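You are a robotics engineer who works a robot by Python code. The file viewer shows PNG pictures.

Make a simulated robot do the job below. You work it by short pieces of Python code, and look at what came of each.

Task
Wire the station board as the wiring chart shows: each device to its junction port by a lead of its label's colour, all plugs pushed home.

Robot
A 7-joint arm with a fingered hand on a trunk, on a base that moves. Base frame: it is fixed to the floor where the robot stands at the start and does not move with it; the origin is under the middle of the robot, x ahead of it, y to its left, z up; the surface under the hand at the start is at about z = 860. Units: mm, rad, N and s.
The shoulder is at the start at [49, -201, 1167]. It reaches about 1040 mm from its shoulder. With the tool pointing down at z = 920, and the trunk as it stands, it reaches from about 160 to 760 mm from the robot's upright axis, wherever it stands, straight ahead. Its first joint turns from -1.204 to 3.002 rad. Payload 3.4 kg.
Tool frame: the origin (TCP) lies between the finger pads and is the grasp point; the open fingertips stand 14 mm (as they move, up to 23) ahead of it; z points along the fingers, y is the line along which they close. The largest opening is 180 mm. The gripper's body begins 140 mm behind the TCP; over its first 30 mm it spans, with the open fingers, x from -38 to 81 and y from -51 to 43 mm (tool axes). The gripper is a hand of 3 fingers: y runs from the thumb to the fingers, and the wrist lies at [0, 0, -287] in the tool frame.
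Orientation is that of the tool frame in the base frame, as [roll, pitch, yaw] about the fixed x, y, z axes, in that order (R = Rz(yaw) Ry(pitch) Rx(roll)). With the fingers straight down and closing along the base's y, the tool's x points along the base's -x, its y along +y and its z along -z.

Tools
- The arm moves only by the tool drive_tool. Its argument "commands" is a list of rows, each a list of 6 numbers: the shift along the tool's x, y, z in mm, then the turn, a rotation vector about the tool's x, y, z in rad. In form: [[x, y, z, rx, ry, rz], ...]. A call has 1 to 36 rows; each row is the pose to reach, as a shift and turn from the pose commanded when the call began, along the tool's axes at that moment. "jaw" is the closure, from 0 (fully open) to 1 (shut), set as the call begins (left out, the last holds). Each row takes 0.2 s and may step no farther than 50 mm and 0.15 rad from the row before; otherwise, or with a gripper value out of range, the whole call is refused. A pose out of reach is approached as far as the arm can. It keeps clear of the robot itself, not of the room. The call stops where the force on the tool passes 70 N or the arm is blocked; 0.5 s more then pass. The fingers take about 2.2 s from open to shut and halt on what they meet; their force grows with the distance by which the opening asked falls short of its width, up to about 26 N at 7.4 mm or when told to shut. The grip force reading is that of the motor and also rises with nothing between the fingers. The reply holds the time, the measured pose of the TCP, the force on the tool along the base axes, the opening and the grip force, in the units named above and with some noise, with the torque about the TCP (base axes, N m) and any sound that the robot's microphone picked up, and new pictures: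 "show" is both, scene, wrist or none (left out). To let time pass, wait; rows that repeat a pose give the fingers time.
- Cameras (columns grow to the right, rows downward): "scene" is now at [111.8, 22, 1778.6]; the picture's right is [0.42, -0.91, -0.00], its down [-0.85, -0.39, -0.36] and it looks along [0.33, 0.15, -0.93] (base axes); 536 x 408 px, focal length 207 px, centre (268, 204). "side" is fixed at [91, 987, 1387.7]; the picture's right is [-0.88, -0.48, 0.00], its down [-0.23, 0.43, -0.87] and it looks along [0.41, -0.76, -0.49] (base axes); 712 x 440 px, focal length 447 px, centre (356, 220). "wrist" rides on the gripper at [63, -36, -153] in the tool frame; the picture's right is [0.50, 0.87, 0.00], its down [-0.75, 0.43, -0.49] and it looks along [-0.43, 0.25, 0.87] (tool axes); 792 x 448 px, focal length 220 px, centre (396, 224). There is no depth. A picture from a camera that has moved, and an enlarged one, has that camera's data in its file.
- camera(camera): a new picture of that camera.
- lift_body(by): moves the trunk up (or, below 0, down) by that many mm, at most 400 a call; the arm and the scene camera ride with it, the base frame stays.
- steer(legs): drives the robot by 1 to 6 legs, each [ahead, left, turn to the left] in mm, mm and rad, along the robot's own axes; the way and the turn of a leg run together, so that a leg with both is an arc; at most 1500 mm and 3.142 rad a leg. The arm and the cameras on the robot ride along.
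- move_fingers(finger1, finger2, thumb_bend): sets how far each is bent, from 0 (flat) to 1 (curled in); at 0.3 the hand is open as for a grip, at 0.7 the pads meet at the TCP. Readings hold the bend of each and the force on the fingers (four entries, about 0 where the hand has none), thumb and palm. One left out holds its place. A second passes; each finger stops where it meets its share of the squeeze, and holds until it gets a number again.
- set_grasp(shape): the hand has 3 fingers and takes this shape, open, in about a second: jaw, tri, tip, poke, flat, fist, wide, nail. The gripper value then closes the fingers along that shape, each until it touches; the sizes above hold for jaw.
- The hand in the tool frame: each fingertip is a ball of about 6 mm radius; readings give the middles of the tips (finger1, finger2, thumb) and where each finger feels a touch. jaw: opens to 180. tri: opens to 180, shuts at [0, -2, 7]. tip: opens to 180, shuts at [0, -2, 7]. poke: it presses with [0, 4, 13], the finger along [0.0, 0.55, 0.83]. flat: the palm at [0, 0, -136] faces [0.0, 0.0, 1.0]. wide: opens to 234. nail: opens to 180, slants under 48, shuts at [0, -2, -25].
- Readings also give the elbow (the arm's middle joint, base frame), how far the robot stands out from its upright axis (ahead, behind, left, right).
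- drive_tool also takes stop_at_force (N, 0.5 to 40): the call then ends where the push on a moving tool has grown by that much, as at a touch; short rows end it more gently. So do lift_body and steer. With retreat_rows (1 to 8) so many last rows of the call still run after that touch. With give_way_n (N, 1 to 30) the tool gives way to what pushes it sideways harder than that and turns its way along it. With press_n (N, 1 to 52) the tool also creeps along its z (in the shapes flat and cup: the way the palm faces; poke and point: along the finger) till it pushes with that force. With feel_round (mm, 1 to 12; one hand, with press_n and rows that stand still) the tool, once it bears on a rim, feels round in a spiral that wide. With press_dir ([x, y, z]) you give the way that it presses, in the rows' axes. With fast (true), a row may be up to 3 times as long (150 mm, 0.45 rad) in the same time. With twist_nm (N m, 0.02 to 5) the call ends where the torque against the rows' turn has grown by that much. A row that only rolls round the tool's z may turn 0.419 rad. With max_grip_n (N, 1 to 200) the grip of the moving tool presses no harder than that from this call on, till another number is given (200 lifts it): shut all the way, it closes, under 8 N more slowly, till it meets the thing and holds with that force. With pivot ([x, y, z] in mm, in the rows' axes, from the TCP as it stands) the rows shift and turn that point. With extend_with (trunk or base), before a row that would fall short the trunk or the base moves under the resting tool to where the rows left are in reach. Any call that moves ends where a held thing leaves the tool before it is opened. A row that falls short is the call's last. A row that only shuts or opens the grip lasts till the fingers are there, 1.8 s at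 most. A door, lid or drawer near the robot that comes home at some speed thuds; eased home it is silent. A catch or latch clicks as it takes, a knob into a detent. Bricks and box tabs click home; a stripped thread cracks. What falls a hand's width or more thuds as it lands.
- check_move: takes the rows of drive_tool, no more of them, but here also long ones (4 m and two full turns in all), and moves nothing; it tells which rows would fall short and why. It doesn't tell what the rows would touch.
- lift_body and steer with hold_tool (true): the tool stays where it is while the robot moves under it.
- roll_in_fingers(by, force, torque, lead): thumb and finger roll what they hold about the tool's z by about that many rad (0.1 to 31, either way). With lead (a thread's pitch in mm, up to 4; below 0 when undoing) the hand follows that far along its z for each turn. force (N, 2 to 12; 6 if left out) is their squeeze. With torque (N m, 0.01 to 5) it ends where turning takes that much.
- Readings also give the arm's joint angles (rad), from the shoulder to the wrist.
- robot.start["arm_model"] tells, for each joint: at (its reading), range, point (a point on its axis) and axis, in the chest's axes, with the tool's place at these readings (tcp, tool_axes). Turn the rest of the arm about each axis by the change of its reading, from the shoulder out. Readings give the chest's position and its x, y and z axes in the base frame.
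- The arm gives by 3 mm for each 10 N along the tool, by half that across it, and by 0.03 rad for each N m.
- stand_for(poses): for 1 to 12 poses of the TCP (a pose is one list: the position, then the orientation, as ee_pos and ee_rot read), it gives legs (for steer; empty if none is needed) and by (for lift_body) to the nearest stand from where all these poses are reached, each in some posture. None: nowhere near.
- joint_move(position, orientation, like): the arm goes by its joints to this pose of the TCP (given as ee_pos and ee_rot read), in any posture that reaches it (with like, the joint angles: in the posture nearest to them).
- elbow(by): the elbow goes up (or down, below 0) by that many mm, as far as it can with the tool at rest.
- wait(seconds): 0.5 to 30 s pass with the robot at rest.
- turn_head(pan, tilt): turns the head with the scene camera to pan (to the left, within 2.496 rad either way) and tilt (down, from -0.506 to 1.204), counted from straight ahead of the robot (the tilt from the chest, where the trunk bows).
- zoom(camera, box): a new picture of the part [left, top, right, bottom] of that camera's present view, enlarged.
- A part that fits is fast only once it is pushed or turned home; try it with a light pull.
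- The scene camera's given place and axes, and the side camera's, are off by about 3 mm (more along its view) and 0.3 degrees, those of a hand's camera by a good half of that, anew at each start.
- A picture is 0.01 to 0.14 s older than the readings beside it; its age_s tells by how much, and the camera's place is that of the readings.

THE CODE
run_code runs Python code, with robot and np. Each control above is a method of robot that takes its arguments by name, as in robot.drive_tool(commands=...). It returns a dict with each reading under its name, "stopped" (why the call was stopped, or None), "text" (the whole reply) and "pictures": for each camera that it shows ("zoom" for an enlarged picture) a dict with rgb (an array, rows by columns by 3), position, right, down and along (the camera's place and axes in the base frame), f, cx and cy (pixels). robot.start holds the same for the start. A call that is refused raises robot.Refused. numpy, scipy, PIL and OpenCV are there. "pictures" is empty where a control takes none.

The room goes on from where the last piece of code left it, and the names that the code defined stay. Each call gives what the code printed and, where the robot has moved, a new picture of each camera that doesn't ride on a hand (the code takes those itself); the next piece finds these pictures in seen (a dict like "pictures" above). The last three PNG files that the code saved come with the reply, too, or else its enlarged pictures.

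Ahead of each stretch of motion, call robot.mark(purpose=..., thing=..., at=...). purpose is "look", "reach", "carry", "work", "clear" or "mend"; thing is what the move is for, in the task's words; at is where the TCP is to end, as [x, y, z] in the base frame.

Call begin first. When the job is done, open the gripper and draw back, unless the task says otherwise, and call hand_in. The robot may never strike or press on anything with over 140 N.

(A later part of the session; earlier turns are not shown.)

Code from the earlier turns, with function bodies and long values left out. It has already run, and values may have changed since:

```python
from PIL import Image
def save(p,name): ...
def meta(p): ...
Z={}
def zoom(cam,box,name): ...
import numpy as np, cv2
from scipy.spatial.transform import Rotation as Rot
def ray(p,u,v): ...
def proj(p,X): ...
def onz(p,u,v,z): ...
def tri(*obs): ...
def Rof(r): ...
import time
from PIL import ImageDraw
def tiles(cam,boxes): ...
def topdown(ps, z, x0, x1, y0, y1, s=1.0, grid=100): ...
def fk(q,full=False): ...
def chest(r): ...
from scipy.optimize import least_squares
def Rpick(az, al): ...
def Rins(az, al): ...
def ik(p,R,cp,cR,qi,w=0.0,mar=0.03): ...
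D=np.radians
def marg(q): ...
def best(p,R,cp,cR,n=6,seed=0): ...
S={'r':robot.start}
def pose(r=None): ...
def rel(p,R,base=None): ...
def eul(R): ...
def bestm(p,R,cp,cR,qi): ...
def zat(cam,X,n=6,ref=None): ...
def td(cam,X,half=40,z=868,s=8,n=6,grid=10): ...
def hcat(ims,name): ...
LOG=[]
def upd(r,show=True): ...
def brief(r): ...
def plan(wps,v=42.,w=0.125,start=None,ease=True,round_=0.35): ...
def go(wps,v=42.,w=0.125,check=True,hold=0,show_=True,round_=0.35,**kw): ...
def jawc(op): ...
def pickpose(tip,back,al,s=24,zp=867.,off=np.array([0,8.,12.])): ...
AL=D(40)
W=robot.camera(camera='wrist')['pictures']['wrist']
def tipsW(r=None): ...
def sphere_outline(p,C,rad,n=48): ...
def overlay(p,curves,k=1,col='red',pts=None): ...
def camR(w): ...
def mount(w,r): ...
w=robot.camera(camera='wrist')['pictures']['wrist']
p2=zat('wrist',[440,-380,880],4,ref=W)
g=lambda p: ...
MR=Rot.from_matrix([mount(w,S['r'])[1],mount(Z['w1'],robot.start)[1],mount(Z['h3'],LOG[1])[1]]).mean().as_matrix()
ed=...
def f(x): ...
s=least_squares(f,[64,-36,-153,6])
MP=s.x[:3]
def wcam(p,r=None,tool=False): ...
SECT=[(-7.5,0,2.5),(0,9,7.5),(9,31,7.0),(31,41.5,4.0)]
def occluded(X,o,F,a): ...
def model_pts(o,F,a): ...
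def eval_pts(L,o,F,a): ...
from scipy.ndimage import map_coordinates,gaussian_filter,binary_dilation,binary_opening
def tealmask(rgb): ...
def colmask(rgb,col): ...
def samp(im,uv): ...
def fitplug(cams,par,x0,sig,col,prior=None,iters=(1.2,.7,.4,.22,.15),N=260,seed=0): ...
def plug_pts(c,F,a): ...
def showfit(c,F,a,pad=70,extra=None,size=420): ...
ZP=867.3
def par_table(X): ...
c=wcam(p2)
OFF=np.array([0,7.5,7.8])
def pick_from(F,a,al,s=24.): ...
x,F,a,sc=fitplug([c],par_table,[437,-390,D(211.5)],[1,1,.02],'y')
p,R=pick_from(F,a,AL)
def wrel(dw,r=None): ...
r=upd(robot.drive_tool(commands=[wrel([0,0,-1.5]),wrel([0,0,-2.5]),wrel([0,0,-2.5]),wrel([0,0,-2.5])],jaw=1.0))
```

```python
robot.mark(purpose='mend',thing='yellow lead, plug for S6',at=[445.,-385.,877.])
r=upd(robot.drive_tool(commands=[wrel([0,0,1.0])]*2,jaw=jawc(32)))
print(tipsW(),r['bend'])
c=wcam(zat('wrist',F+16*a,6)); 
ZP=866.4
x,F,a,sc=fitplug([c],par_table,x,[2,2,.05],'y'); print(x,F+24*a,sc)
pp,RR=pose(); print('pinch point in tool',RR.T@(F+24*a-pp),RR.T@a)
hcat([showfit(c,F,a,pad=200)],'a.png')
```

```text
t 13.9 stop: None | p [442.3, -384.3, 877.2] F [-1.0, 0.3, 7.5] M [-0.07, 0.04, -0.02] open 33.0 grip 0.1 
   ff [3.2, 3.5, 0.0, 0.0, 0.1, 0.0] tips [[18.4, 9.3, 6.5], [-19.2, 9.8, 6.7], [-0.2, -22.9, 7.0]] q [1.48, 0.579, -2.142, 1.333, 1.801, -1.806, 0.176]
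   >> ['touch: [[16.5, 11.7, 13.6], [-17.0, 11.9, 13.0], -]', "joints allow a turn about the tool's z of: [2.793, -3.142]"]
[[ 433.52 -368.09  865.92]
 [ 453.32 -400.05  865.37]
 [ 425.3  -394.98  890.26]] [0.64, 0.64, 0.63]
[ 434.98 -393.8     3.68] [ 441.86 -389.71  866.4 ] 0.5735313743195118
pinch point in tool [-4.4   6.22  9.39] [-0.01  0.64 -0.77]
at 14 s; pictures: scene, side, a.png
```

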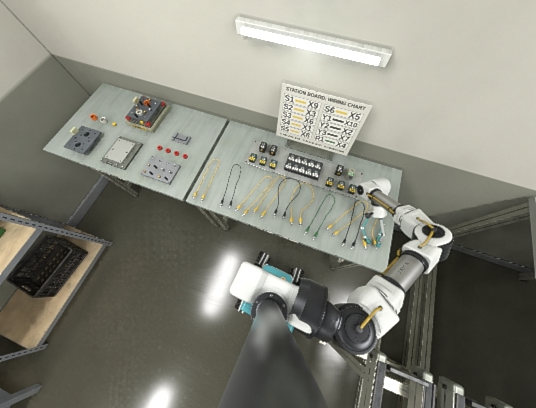

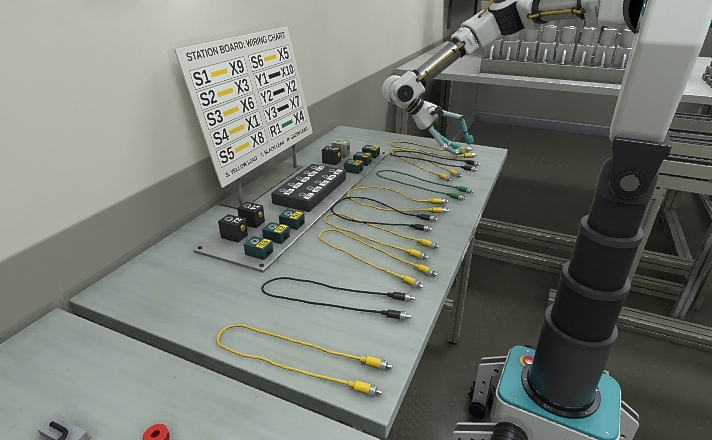

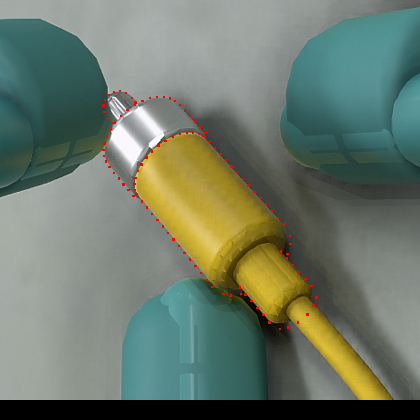

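```python
r=upd(robot.move_fingers(finger1=0.69,finger2=0.69))
print(tipsW(),r['bend'])
save(zat('wrist',F+16*a,6),'a.png'); save(zat('side',F+16*a,6),'b.png')
```

```text
t 17.6 stop: None | p [443.9, -385.6, 877.2] F [0.9, 0.9, 4.3] M [-0.04, 0.0, -0.04] open 16.7 grip 2.5 
   ff [1.8, 2.4, 0.0, 0.0, 0.0, 0.0] tips [[16.3, 4.2, 10.8], [-16.4, 4.2, 12.4], [-0.2, -22.9, 7.0]] q [1.478, 0.579, -2.14, 1.333, 1.801, -1.805, 0.175]
   >> ['mean force: [-0.13, -0.17, 5.61]', 'touch: [[16.2, 6.5, 19.0], [-14.7, 7.6, 18.8], -]']
[[ 430.64 -374.58  867.07]
 [ 446.63 -403.12  865.98]
 [ 426.88 -396.26  890.24]] [0.65, 0.65, 0.63]
at 18 s; pictures: scene, side, a.png, b.png
```

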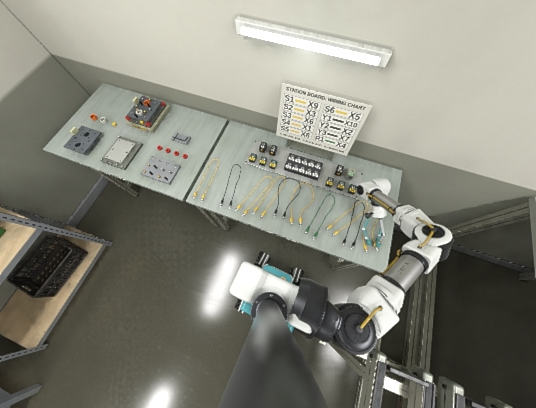

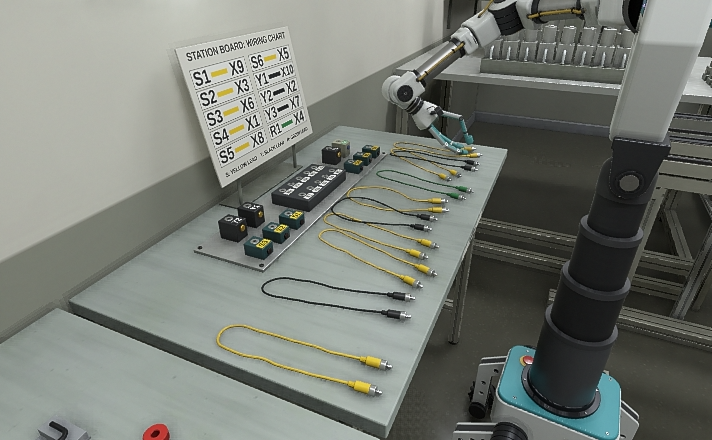

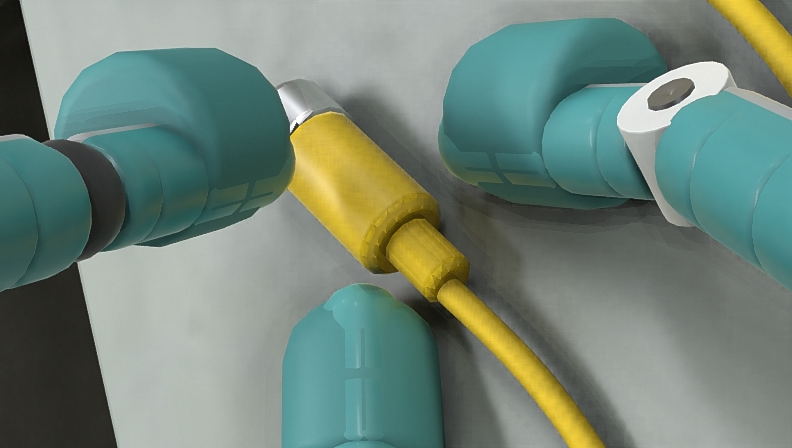

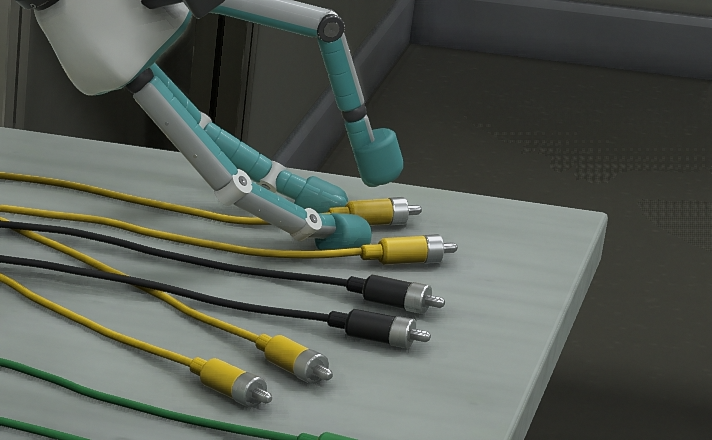

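```python
p=zat('scene',[530,-350,865],5); topdown([p],862,360,720,-480,-160,2.2,grid=50).save('a.png')
save(zat('side',[520,-360,870],4),'b.png')
save(robot.camera(camera='wrist')['pictures']['wrist'],'c.png')
```

```text
at 20 s; pictures: a.png, b.png, c.png
```

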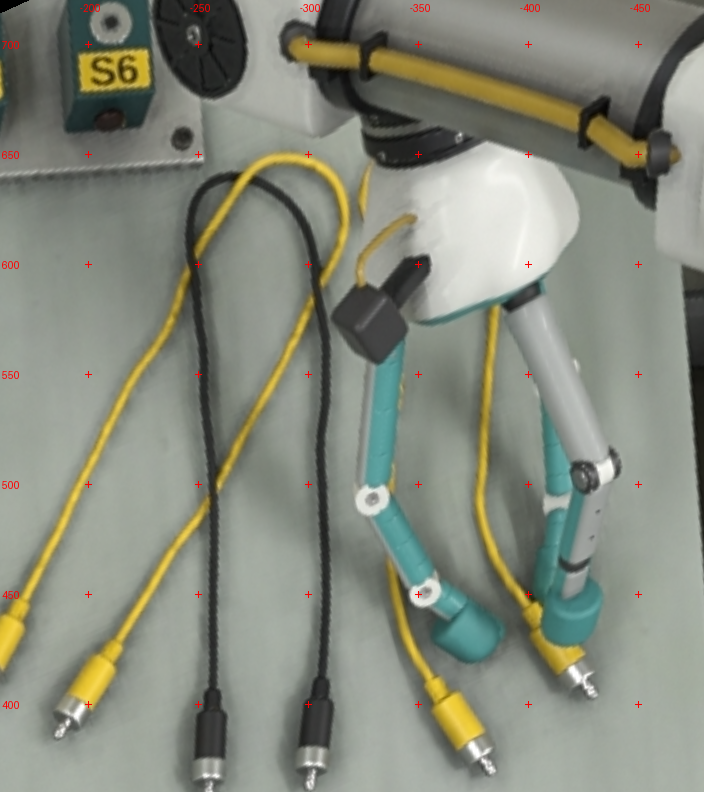

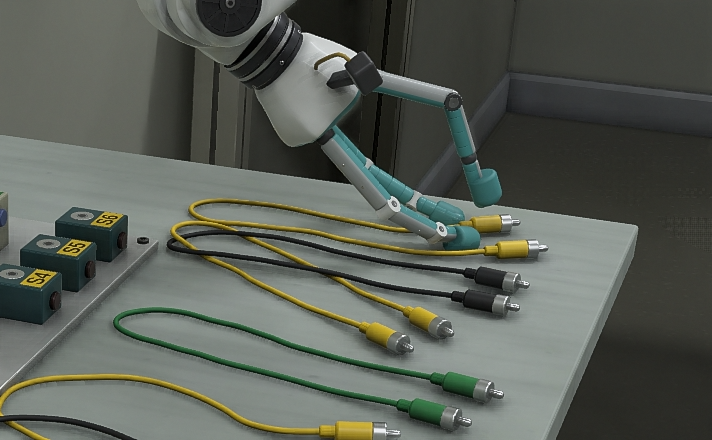

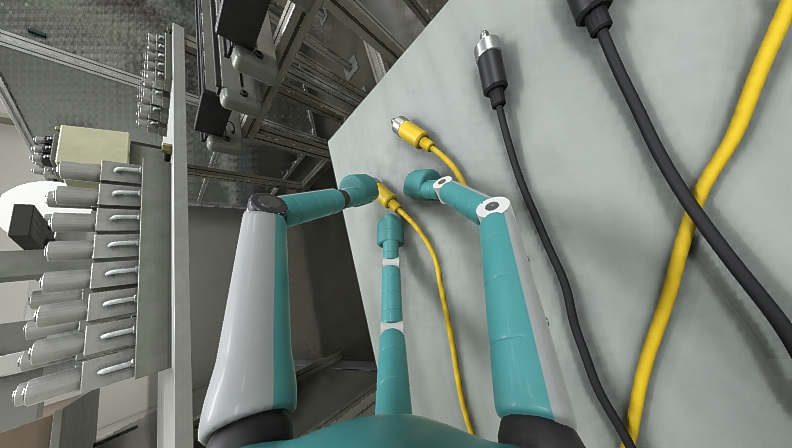

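```python
pa=robot.zoom(camera='side',box=[395,125,514,199])['pictures']['zoom']
time.sleep(1.0)
pb=robot.zoom(camera='side',box=[395,125,514,199])['pictures']['zoom']
pc=robot.zoom(camera='side',box=[385,130,504,204])['pictures']['zoom']
dif=np.abs(pa['rgb'].astype(int)-pb['rgb']).max(2); print((dif>40).sum())
hcat([Image.fromarray(Z['ch3']['rgb']),Image.fromarray(pc['rgb'])],'a.png')
```

```text
0
at 20 s; pictures: a.png
```

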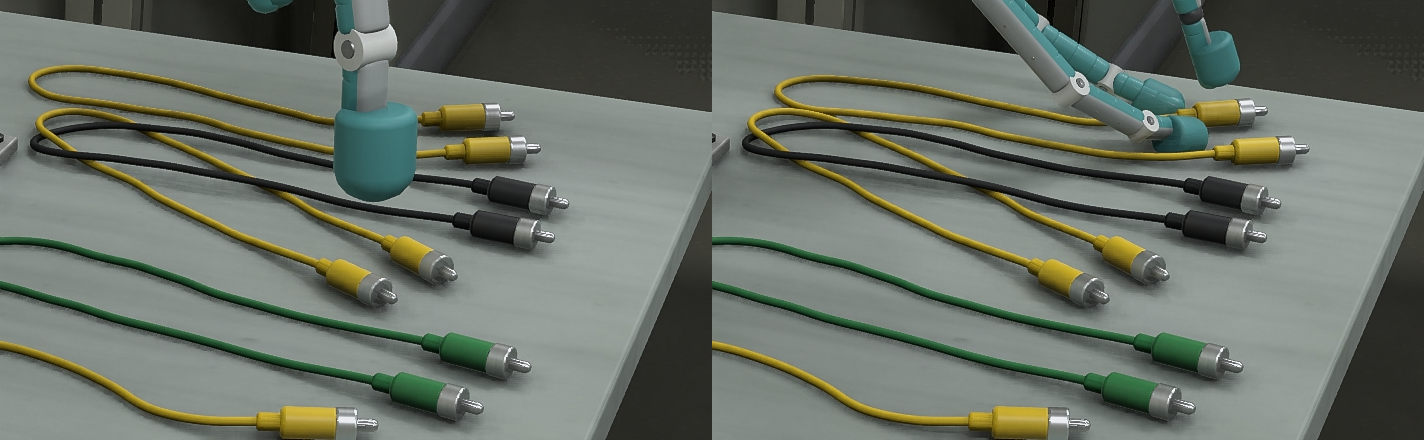

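```python
r=upd(robot.drive_tool(commands=[wrel([0,0,10]),wrel([-4,-3,22]),wrel([-8,-6,26])]))
print(r['bend'],r['shape'])
c=wcam(zat('wrist',[425,-400,867],6)); 
x,F,a,sc=fitplug([c],par_table,[422,-405,D(213)],[5,5,.08],'y'); print(x,F+24*a,sc)
hcat([showfit(c,F,a,pad=200)],'a.png')
```

```text
t 21.3 stop: stopped in row 3: the held thing left the tool; the commanded pose is now the measured one | p [441.7, -385.8, 887.8] F [0.1, -1.3, -0.1] M [0.0, 0.05, 0.02] open 20.0 grip 0.1 
   ff [0.1, 0.0, 0.0, 0.0, 0.1, 0.1] tips [[19.2, 5.7, 12.2], [-18.3, 6.8, 12.4], [-0.2, -22.9, 7.0]] q [1.494, 0.6, -2.129, 1.367, 1.799, -1.824, 0.188]
   >> ["joints allow a turn about the tool's z of: [2.793, -3.142]", 'stopped in row 3: the held thing left the tool; the commanded pose is now the measured one']
[0.63, 0.64, 0.63] fingers
[ 414.93 -412.12    3.77] [ 421.38 -407.4   866.4 ] 0.5318456500803177
at 21 s; pictures: scene, side, a.png
```

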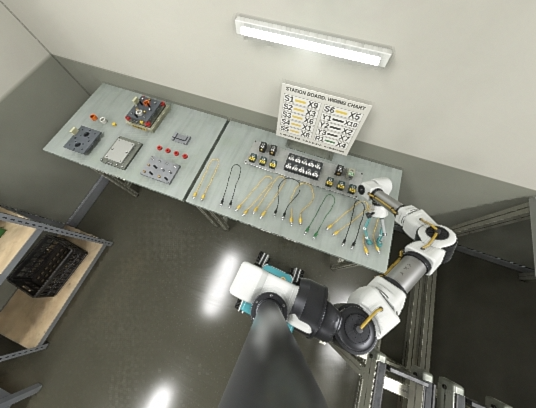

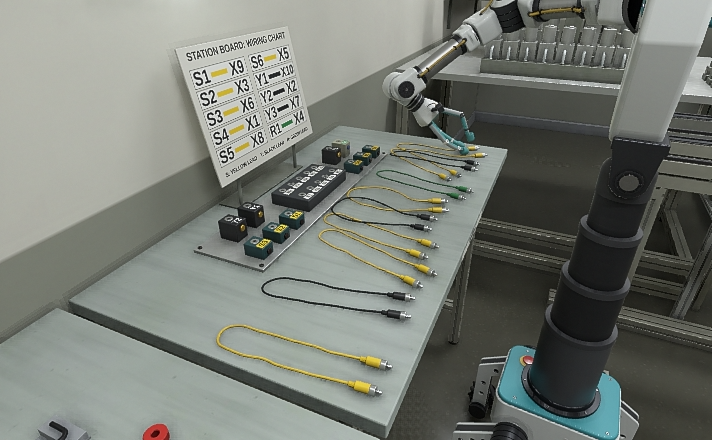

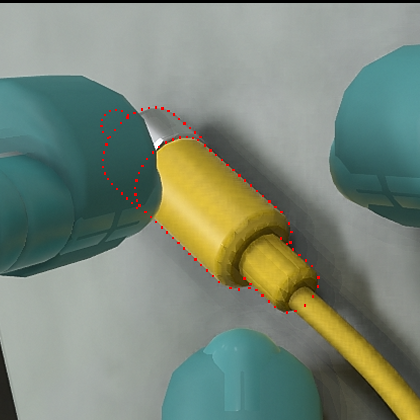

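```python
r=upd(robot.move_fingers(finger1=0.69,finger2=0.69)); print(r['bend'])
r=upd(robot.move_fingers(finger1=0.635,finger2=0.635)); print(r['bend'])
```

```text
t 25.0 stop: None | p [441.6, -385.6, 887.6] F [0.5, 0.5, 0.0] M [-0.02, -0.05, -0.02] open 13.6 grip 0.1 
   ff [0.1, 0.1, 0.0, 0.0, 0.0, 0.1] tips [[7.9, 3.8, 7.6], [-8.5, 4.3, 7.8], [-0.2, -22.9, 7.0]] q [1.494, 0.599, -2.129, 1.367, 1.799, -1.822, 0.188]
   >> ['mean force: [0.08, 0.0, -0.06]']
[0.69, 0.69, 0.63]
t 25.9 stop: None | p [441.6, -385.6, 887.6] F [-0.9, -0.4, 0.7] M [0.02, 0.03, -0.03] open 24.0 grip 0.0 
   ff [0.0, 0.1, 0.0, 0.0, 0.0, 0.1] tips [[18.9, 11.1, 7.6], [-18.8, 10.7, 8.1], [-0.2, -22.9, 7.0]] q [1.494, 0.599, -2.129, 1.367, 1.799, -1.822, 0.188]
   >> ['mean force: [0.06, -0.14, 0.28]']
[0.63, 0.63, 0.63]
at 26 s; pictures: scene, side
```

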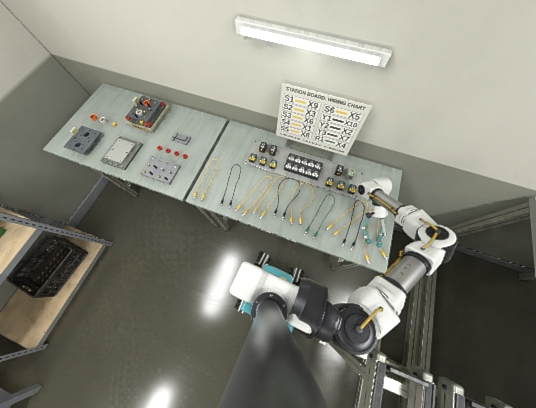

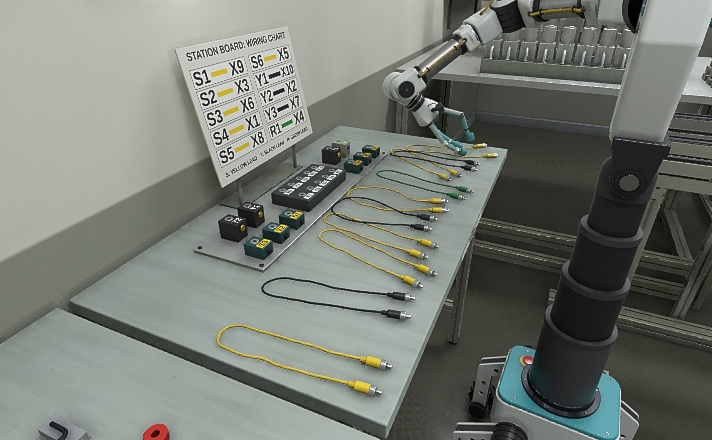

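```python
pc=robot.zoom(camera='side',box=[385,130,504,204])['pictures']['zoom']
hcat([Image.fromarray(pc['rgb'])],'a.png')
p=zat('scene',[480,-380,865],4); topdown([p],865,280,700,-520,-200,2.0,grid=50).save('b.png')
```

```text
at 28 s; pictures: a.png, b.png
```

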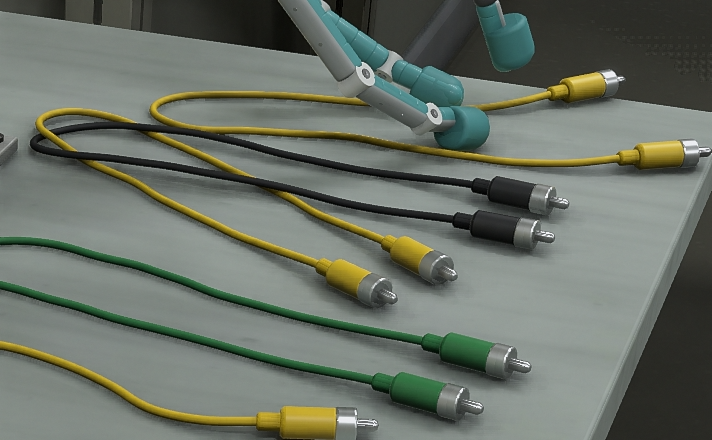

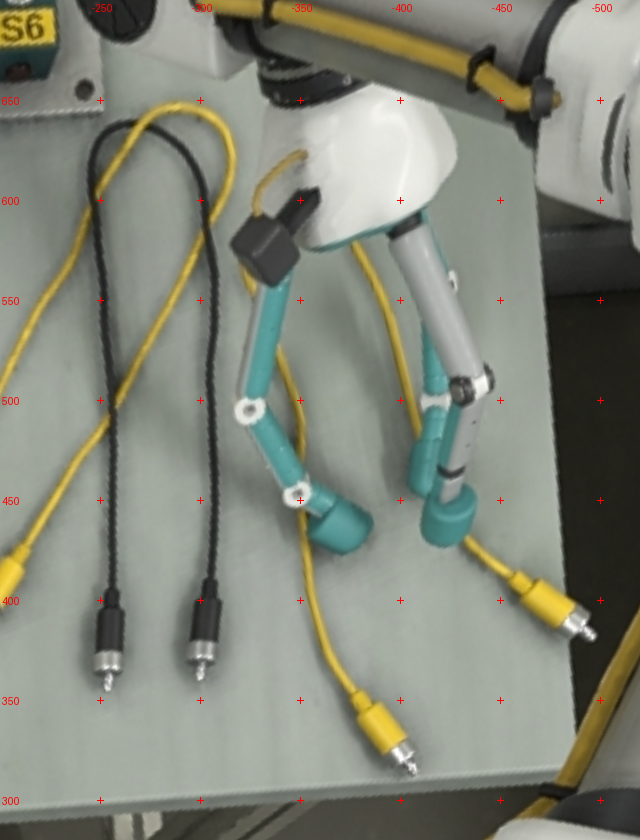

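```python
w0=robot.camera(camera='wrist')['pictures']['wrist']; save(w0,'a.png')
c=wcam(zat('wrist',[420,-410,862],2.5)); Z['pin']=c
im=topdown([wcam(w0),c],861,300,600,-510,-290,3,grid=20); d=ImageDraw.Draw(im)
for t in tipsW(): 
    u,v=(-290-t[1])*3,(600-t[0])*3; d.ellipse([u-18,v-18,u+18,v+18],outline='blue')
im.save('b.png'); print(tipsW())
```

```text
[[ 432.89 -368.81  874.17]
 [ 451.96 -401.33  874.23]
 [ 424.55 -396.19  900.66]]
at 28 s; pictures: a.png, b.png
```

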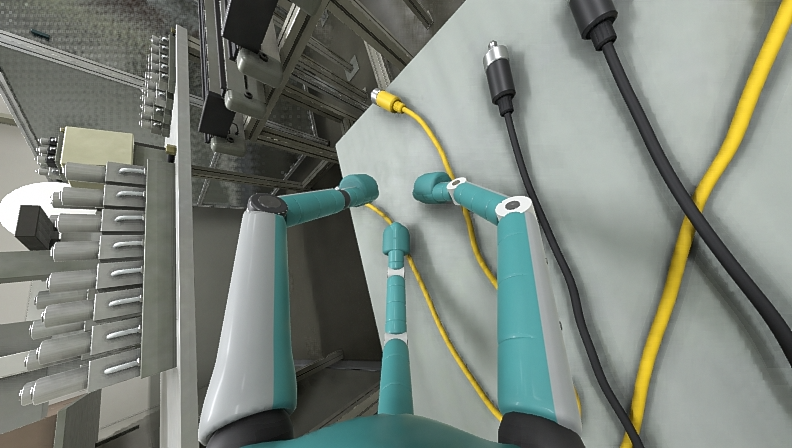

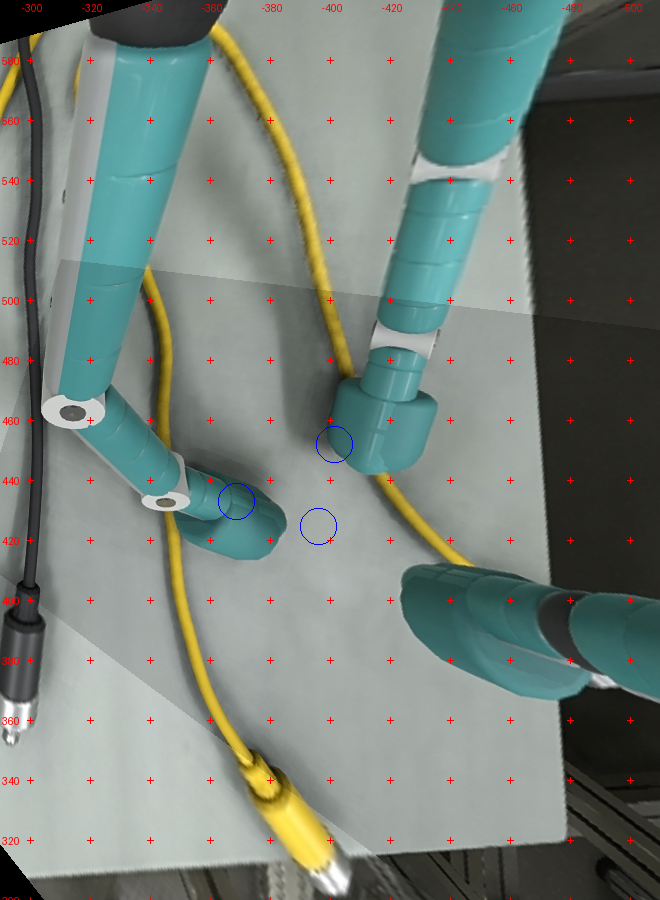

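```python
pp,RR=pose()
tgt=np.array([443.,-417.,866.3])-RR@np.array([0,3.7,7.2]); dl=tgt-pp; print(dl)
robot.mark(purpose='mend',thing='yellow lead, creeping toward the edge',at=[float(v) for v in tgt])
rows=[wrel([dl[0]*.7,dl[1]*.7,-1]),wrel([dl[0],dl[1],dl[2]*.4]),wrel([dl[0],dl[1],dl[2]-1]),wrel([dl[0],dl[1],dl[2]-3])]
r=upd(robot.drive_tool(commands=rows,jaw=jawc(1)))
pa=robot.zoom(camera='side',box=[405,125,524,199])['pictures']['zoom']
time.sleep(1.0)
pb=robot.zoom(camera='side',box=[405,125,524,199])['pictures']['zoom']
hcat([Image.fromarray(pa['rgb']),Image.fromarray(pb['rgb'])],'a.png'); print(tipsW())
save(zat('wrist',[430,-430,862],3),'b.png')
```

```text
[  4.08 -29.75 -13.84]
t 29.5 stop: None | p [449.3, -415.2, 872.9] F [2.9, 1.1, 8.2] M [-0.04, 0.03, 0.01] open 0.0 grip 0.0 
   ff [4.0, 6.7, 0.0, 0.0, 0.0, 0.0] tips [[6.9, 1.1, 7.5], [-5.1, 1.4, 7.6], [0.0, -6.6, 8.6]] q [1.456, 0.606, -2.129, 1.281, 1.754, -1.808, 0.108]
   >> ['touch: [[3.9, 1.7, 13.2], [-3.3, 1.2, 13.3], -]', "joints allow a turn about the tool's z of: [2.967, -2.967]"]
[[ 441.41 -411.95  867.22]
 [ 447.77 -422.12  866.94]
 [ 440.06 -420.85  872.42]]
at 30 s; pictures: scene, side, a.png, b.png
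```

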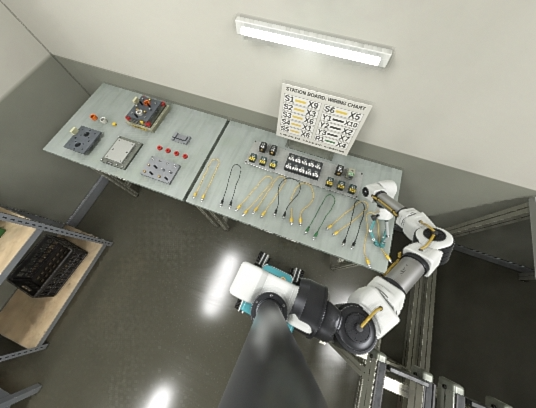

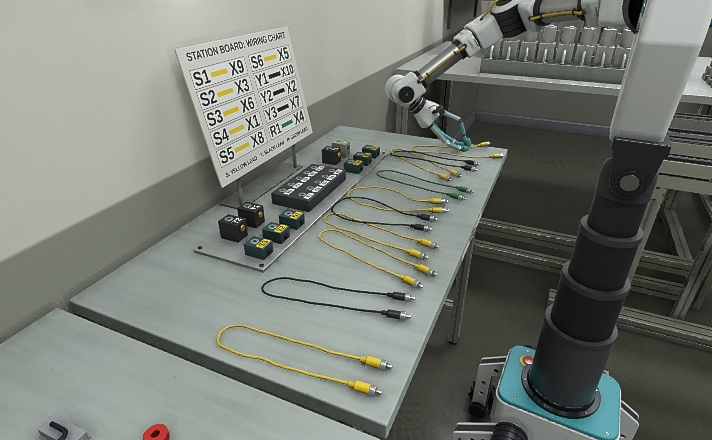

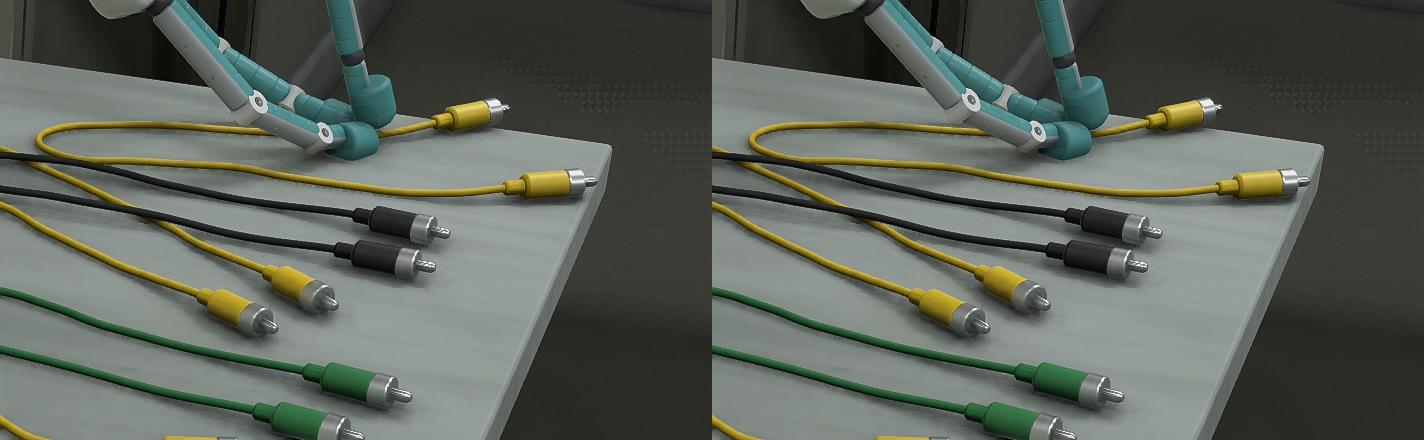

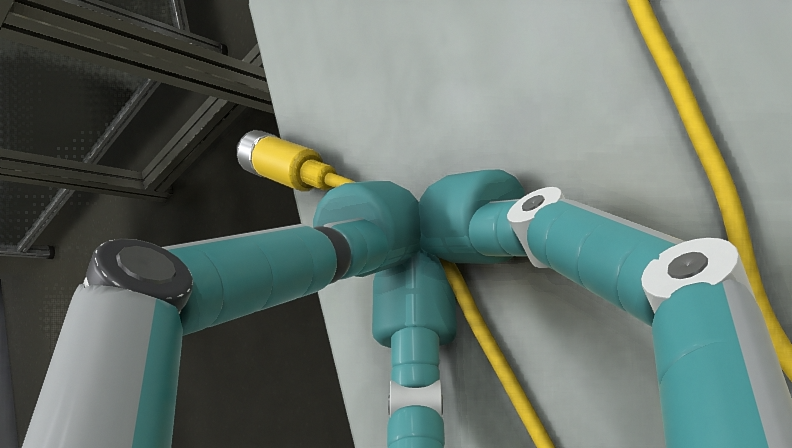

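```python
dv=np.array([55,45,0.])
robot.mark(purpose='mend',thing='yellow lead, drawn back from the edge',at=[float(v) for v in pose()[0]+dv])
rows=[wrel(dv*k) for k in (.1,.3,.55,.8,.95,1)]
r=upd(robot.drive_tool(commands=rows))
pa=robot.zoom(camera='side',box=[395,125,514,199])['pictures']['zoom']
time.sleep(1.0)
pb=robot.zoom(camera='side',box=[395,125,514,199])['pictures']['zoom']
hcat([Image.fromarray(pa['rgb']),Image.fromarray(pb['rgb'])],'a.png'); print(tipsW())
save(zat('wrist',[470,-400,862],3),'b.png')
```

```text
t 31.5 stop: None | p [500.8, -372.3, 871.1] F [-1.3, -1.1, 7.0] M [-0.02, 0.1, -0.04] open 0.0 grip 26.1 
   ff [0.0, 0.1, 0.0, 0.0, 0.0, 0.0] tips [[5.4, 1.0, 8.2], [-5.0, 0.4, 8.2], [-0.3, -4.1, 7.3]] q [1.398, 0.398, -2.1, 0.962, 1.784, -1.864, -0.002]
   >> ["joints allow a turn about the tool's z of: [3.142, -2.967]"]
[[ 493.15 -370.66  865.08]
 [ 498.25 -379.73  865.56]
 [ 493.93 -376.86  869.59]]
at 33 s; pictures: scene, side, a.png, b.png
```

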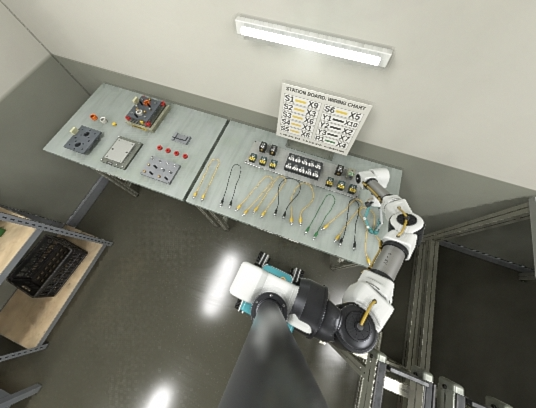

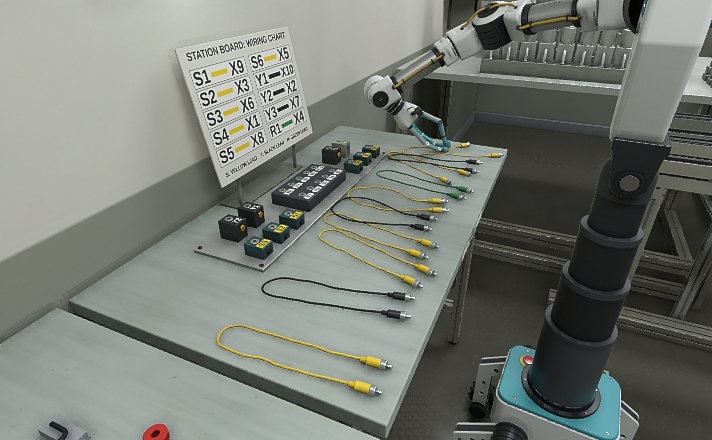

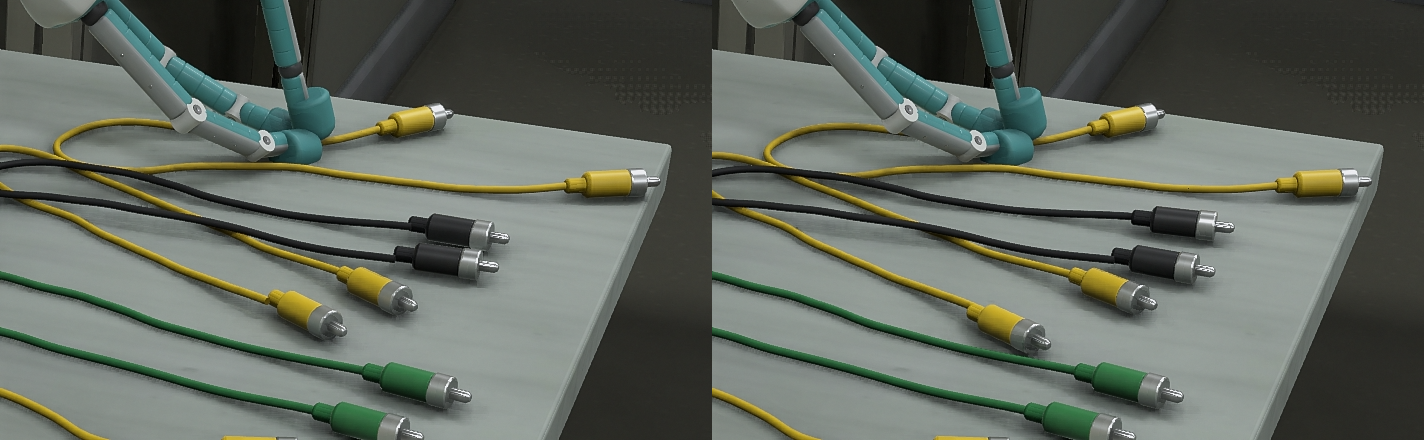

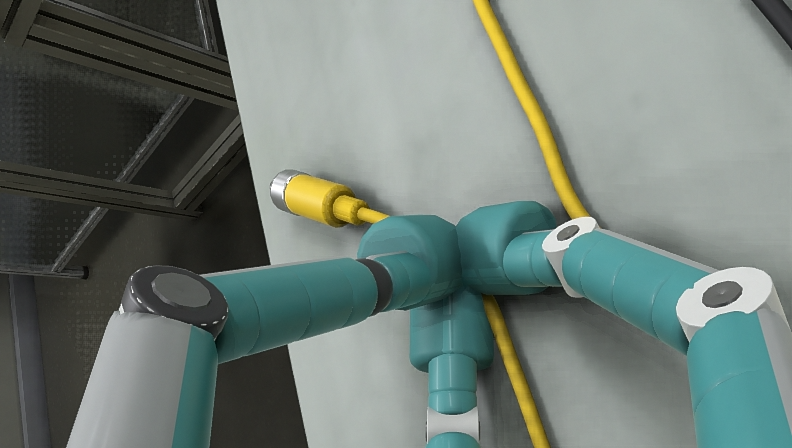

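```python
pc=robot.zoom(camera='side',box=[395,125,514,199])['pictures']['zoom']; save(pc,'a.png')
p=zat('scene',[480,-280,865],3); topdown([p],863,260,720,-520,0,2.0,grid=50).save('b.png')
```

```text
at 36 s; pictures: a.png, b.png
```

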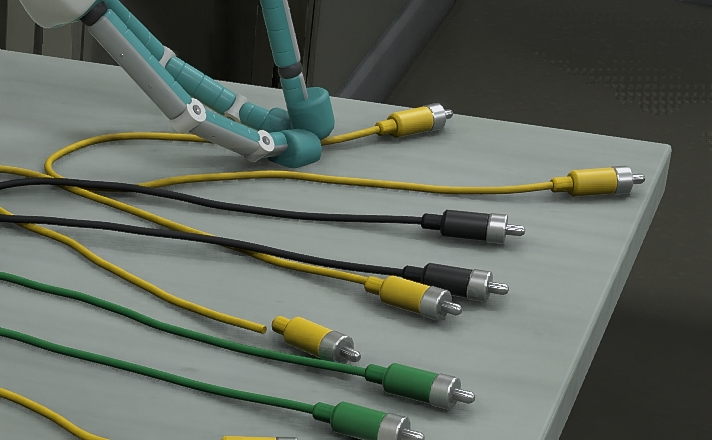

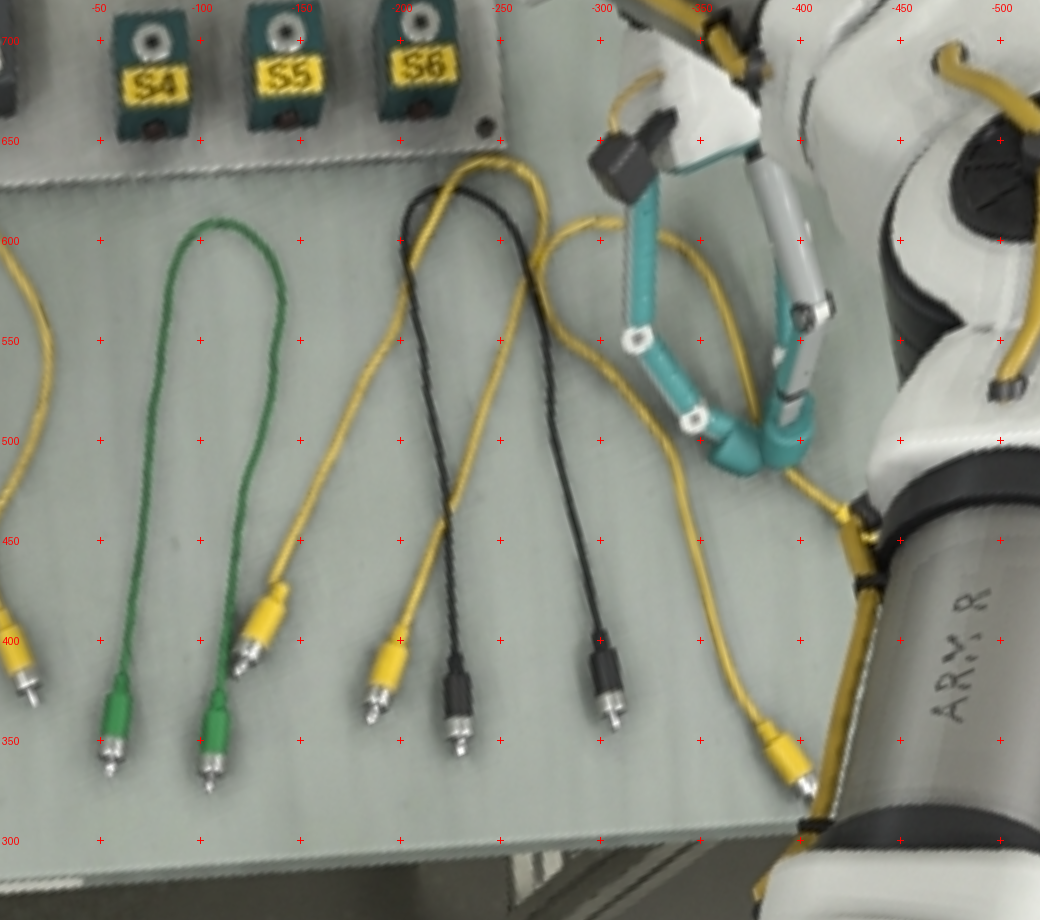

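```python
def cord_lat(c,P,d,col,back=(5,35),half=22,z=861.):
    """lateral offset of a cord from the line through P along d (d toward the plug)"""
    n=np.array([-d[1],d[0],0]); ss=np.arange(*back,2.); ts=np.arange(-half,half,.5)
    X=np.r_[P[:2],z]-ss[:,None,None]*d+ts[None,:,None]*n; m=samp(colmask(c['rgb'],col).astype(np.float32),proj(c,X))>.5
    o=[(s,ts[k].mean()) for s,k in zip(ss,m) if 4<=k.sum()<=20 and np.ptp(ts[k])<10]
    if len(o)<3: return None
    o=np.array(o); A=np.polyfit(o[:,0],o[:,1],1) if np.ptp(o[:,0])>12 else [0,o[:,1].mean()]
    return A[1],n,len(o)
az=D(156); d=np.array([np.cos(az),np.sin(az),0]); R=Rpick(az,D(45)); P=np.array([468.,-148,866.3]); tg=P-R@np.array([0,3.7,7.2])
pp,RR=pose()
pl=plan([(pp+[0,5,32],RR),(tg+[0,-20,42],R),(tg+[0,0,22],R)],v=48,w=.145); rows=[[float(x) for x in rel(*q)] for q in pl]
print(len(rows),robot.check_move(commands=rows)['text'])
robot.mark(purpose='mend',thing='second yellow lead, creeping',at=[float(v) for v in tg])
r=upd(robot.drive_tool(commands=rows,jaw=jawc(26),show='wrist'),False)
c=wcam(r['pictures']['wrist']); o=cord_lat(c,P,d,'y',back=(10,50))
if o is not None: tg=tg+o[0]*o[1]
dl=tg-pose()[0]
r2=upd(robot.drive_tool(commands=[wrel([dl[0],dl[1],dl[2]*.6]),wrel([dl[0],dl[1],dl[2]+2]),wrel([dl[0],dl[1],dl[2]-2]),wrel([dl[0],dl[1],dl[2]-3])],jaw=jawc(3)),False)
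brief(r);print(o,dl);brief(r2); print(tipsW())
save(c,'c.png')
pa=robot.zoom(camera='side',box=[385,130,504,204])['pictures']['zoom']
time.sleep(0.7)
pb=robot.zoom(camera='side',box=[385,130,504,204])['pictures']['zoom']
hcat([Image.fromarray(pa['rgb']),Image.fromarray(pb['rgb'])],'a.png')
```

```text
9 every row is in reach
fingertips at the last pose, as now bent (base frame): [[469.0, -141.0, 890.0], [464.0, -150.0, 890.0], [464.0, -144.0, 893.0]]
t 41.4 stop: None | p [471.9, -148.1, 896.9] F [0.2, 0.8, -1.0] M [-0.01, 0.01, -0.02] open 24.7 grip 0.0 
   ff [0.0, 0.1, 0.0, 0.0, 0.0, 0.0] tips [[17.3, 9.3, 6.9], [-16.6, 9.6, 7.7], [0.5, -19.0, 8.0]] q [1.47, 0.536, -1.911, 1.255, 2.299, -1.553, 0.993]
   >> ["joints allow a turn about the tool's z of: [2.269, -4.189]"]
(np.float64(5.6338345864661665), array([-0.41, -0.91,  0.  ]), 20) [ -3.93  -6.05 -22.89]
t 42.8 stop: None | p [468.6, -154.8, 873.7] F [1.3, -1.3, 8.2] M [0.0, 0.0, 0.01] open 0.0 grip 0.0 
   ff [5.3, 8.6, 0.1, 0.0, 0.0, 0.0] tips [[5.1, 0.6, 8.1], [-5.7, 0.6, 7.3], [-0.1, -5.2, 8.9]] q [1.428, 0.531, -1.908, 1.223, 2.276, -1.541, 0.962]
   >> ['touch: [[4.4, 0.9, 12.3], [-3.8, 1.3, 12.9], -]', "joints allow a turn about the tool's z of: [2.269, -4.014]"]
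[[ 465.88 -147.95  867.57]
 [ 461.98 -158.04  868.06]
 [ 459.47 -150.8   871.06]]
at 44 s; pictures: scene, side, c.png, a.png
```

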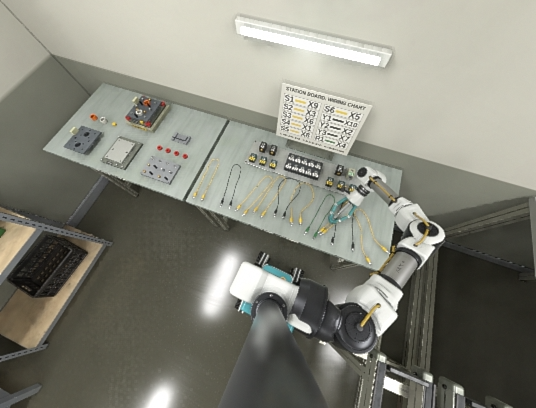

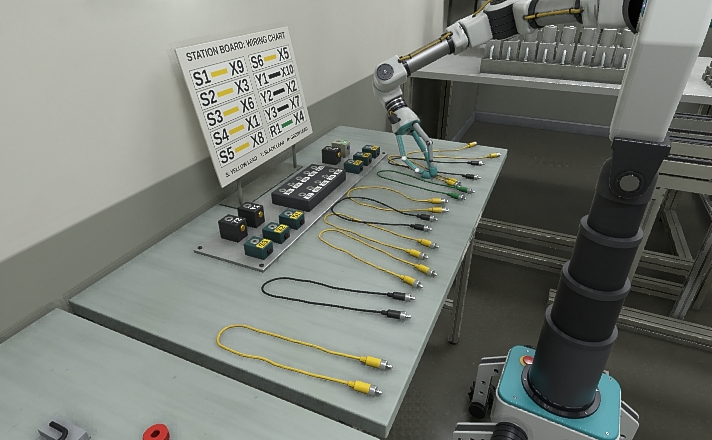

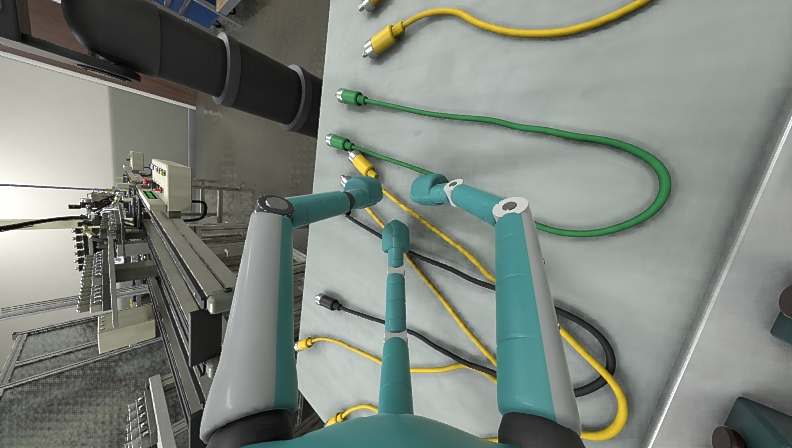

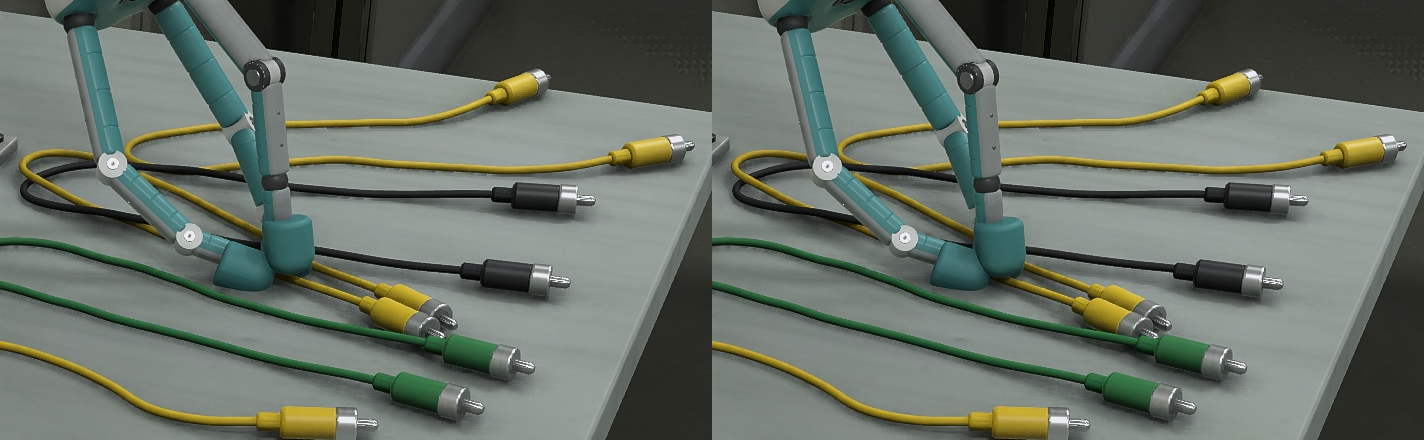

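```python
pc=robot.zoom(camera='side',box=[385,130,504,204])['pictures']['zoom']; save(pc,'a.png')
def wmap(x0,x1,y0,y1,z=863,s=2,grid=50,cam='scene'):
    ref=robot.camera(camera=cam)['pictures'][cam]; h,w=ref['rgb'].shape[:2]
    uv=proj(ref,np.array([[x,y,z] for x in(x0,x1) for y in(y0,y1)])); lo=np.maximum(uv.min(0),0); hi=np.minimum(uv.max(0),[w,h])
    n={'scene':5,'side':4,'wrist':3}[cam]; bw,bh=w//n,h//n
    bx=[[min(u,w-bw),min(v,h-bh),min(u,w-bw)+bw,min(v,h-bh)+bh] for u in range(int(lo[0]),int(hi[0]),bw-4) for v in range(int(lo[1]),int(hi[1]),bh-4)]
    ps=[ref]+tiles(cam,bx)
    if cam=='wrist': ps=[wcam(q) for q in ps]
    if cam=='scene': ps=[scam(q) for q in ps]
    return topdown(ps,z,x0,x1,y0,y1,s,grid)
def scam(q): return q
wmap(260,720,-520,0).save('b.png')
```

```text
at 45 s; pictures: a.png, b.png
```

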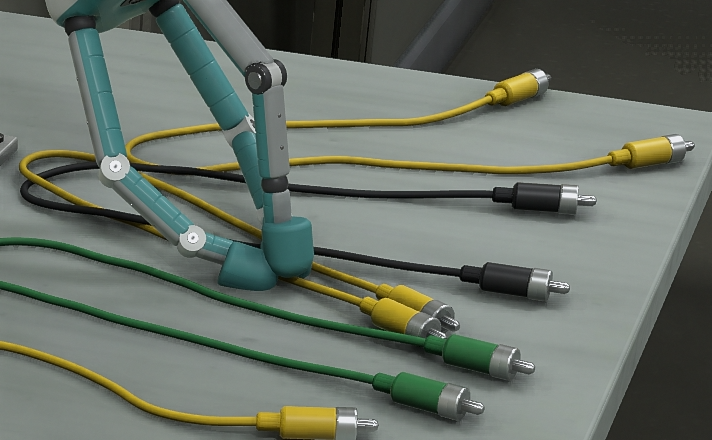

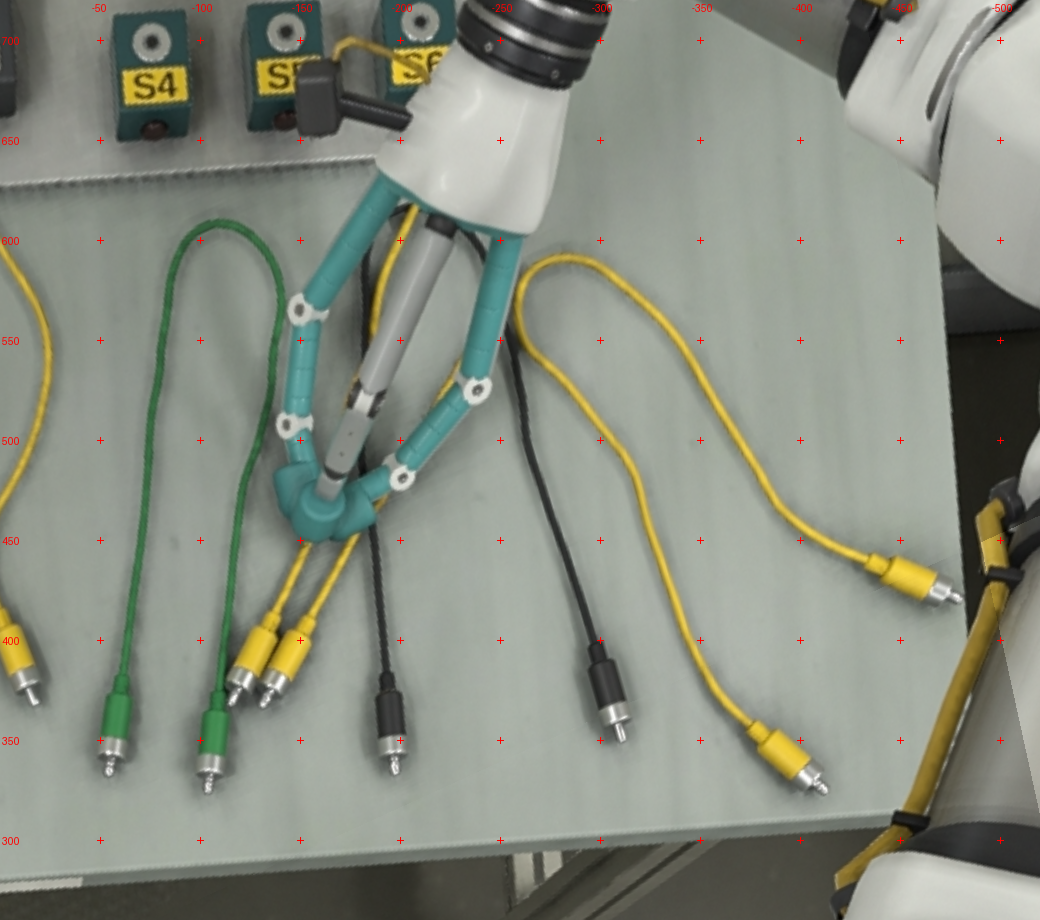

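```python
HOV=np.array([6.,-10,-22])
def Fa(tip,back):
    tip=np.array(tip,float);back=np.array(back,float); a=np.r_[(back-tip)/np.linalg.norm(back-tip),0]; return np.r_[(tip+back)/2,ZP]-16*a,a
def look_plug(F,a,col,sig=(4,4,.1),n=5):
    c=wcam(zat('wrist',F+16*a,n,ref=wcam(dict(W)))); M=F+16*a
    x,F,a,sc=fitplug([c],par_table,[M[0],M[1],np.arctan2(-a[1],-a[0])],sig,col,N=160)
    return F,a,sc,c
F,a=Fa((418.5,-475),(435.5,-428)); p,R=pick_from(F,a,AL); pp,RR=pose()
robot.mark(purpose='reach',thing='yellow lead, plug for S6',at=[float(v) for v in p])
r=go([(pp+[0,0,45],RR),(p+R@HOV+[0,0,35],R),(p+R@HOV,R)],jaw=jawc(34),v=46,w=.14)
F,a,sc,c=look_plug(F,a,'y'); print(F+24*a,np.degrees(np.arctan2(-a[1],-a[0])),sc)
hcat([showfit(c,F,a,pad=160)],'a.png')
```

```text
t 48.2 stop: None | p [427.2, -429.1, 895.8] F [0.8, 0.6, -0.6] M [-0.01, 0.0, -0.02] open 34.4 grip 0.0 
   ff [0.1, 0.0, 0.0, 0.0, 0.1, 0.0] tips [[20.8, 12.4, 7.1], [-20.0, 12.4, 6.7], [-0.3, -23.6, 6.9]] q [1.592, 0.733, -2.313, 1.894, 1.328, -1.758, 0.026]
   >> ["joints allow a turn about the tool's z of: [2.967, -2.967]"]
[ 430.15 -439.99  866.4 ] -113.64584971733511 0.5601372350934741
at 48 s; pictures: scene, side, a.png
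```

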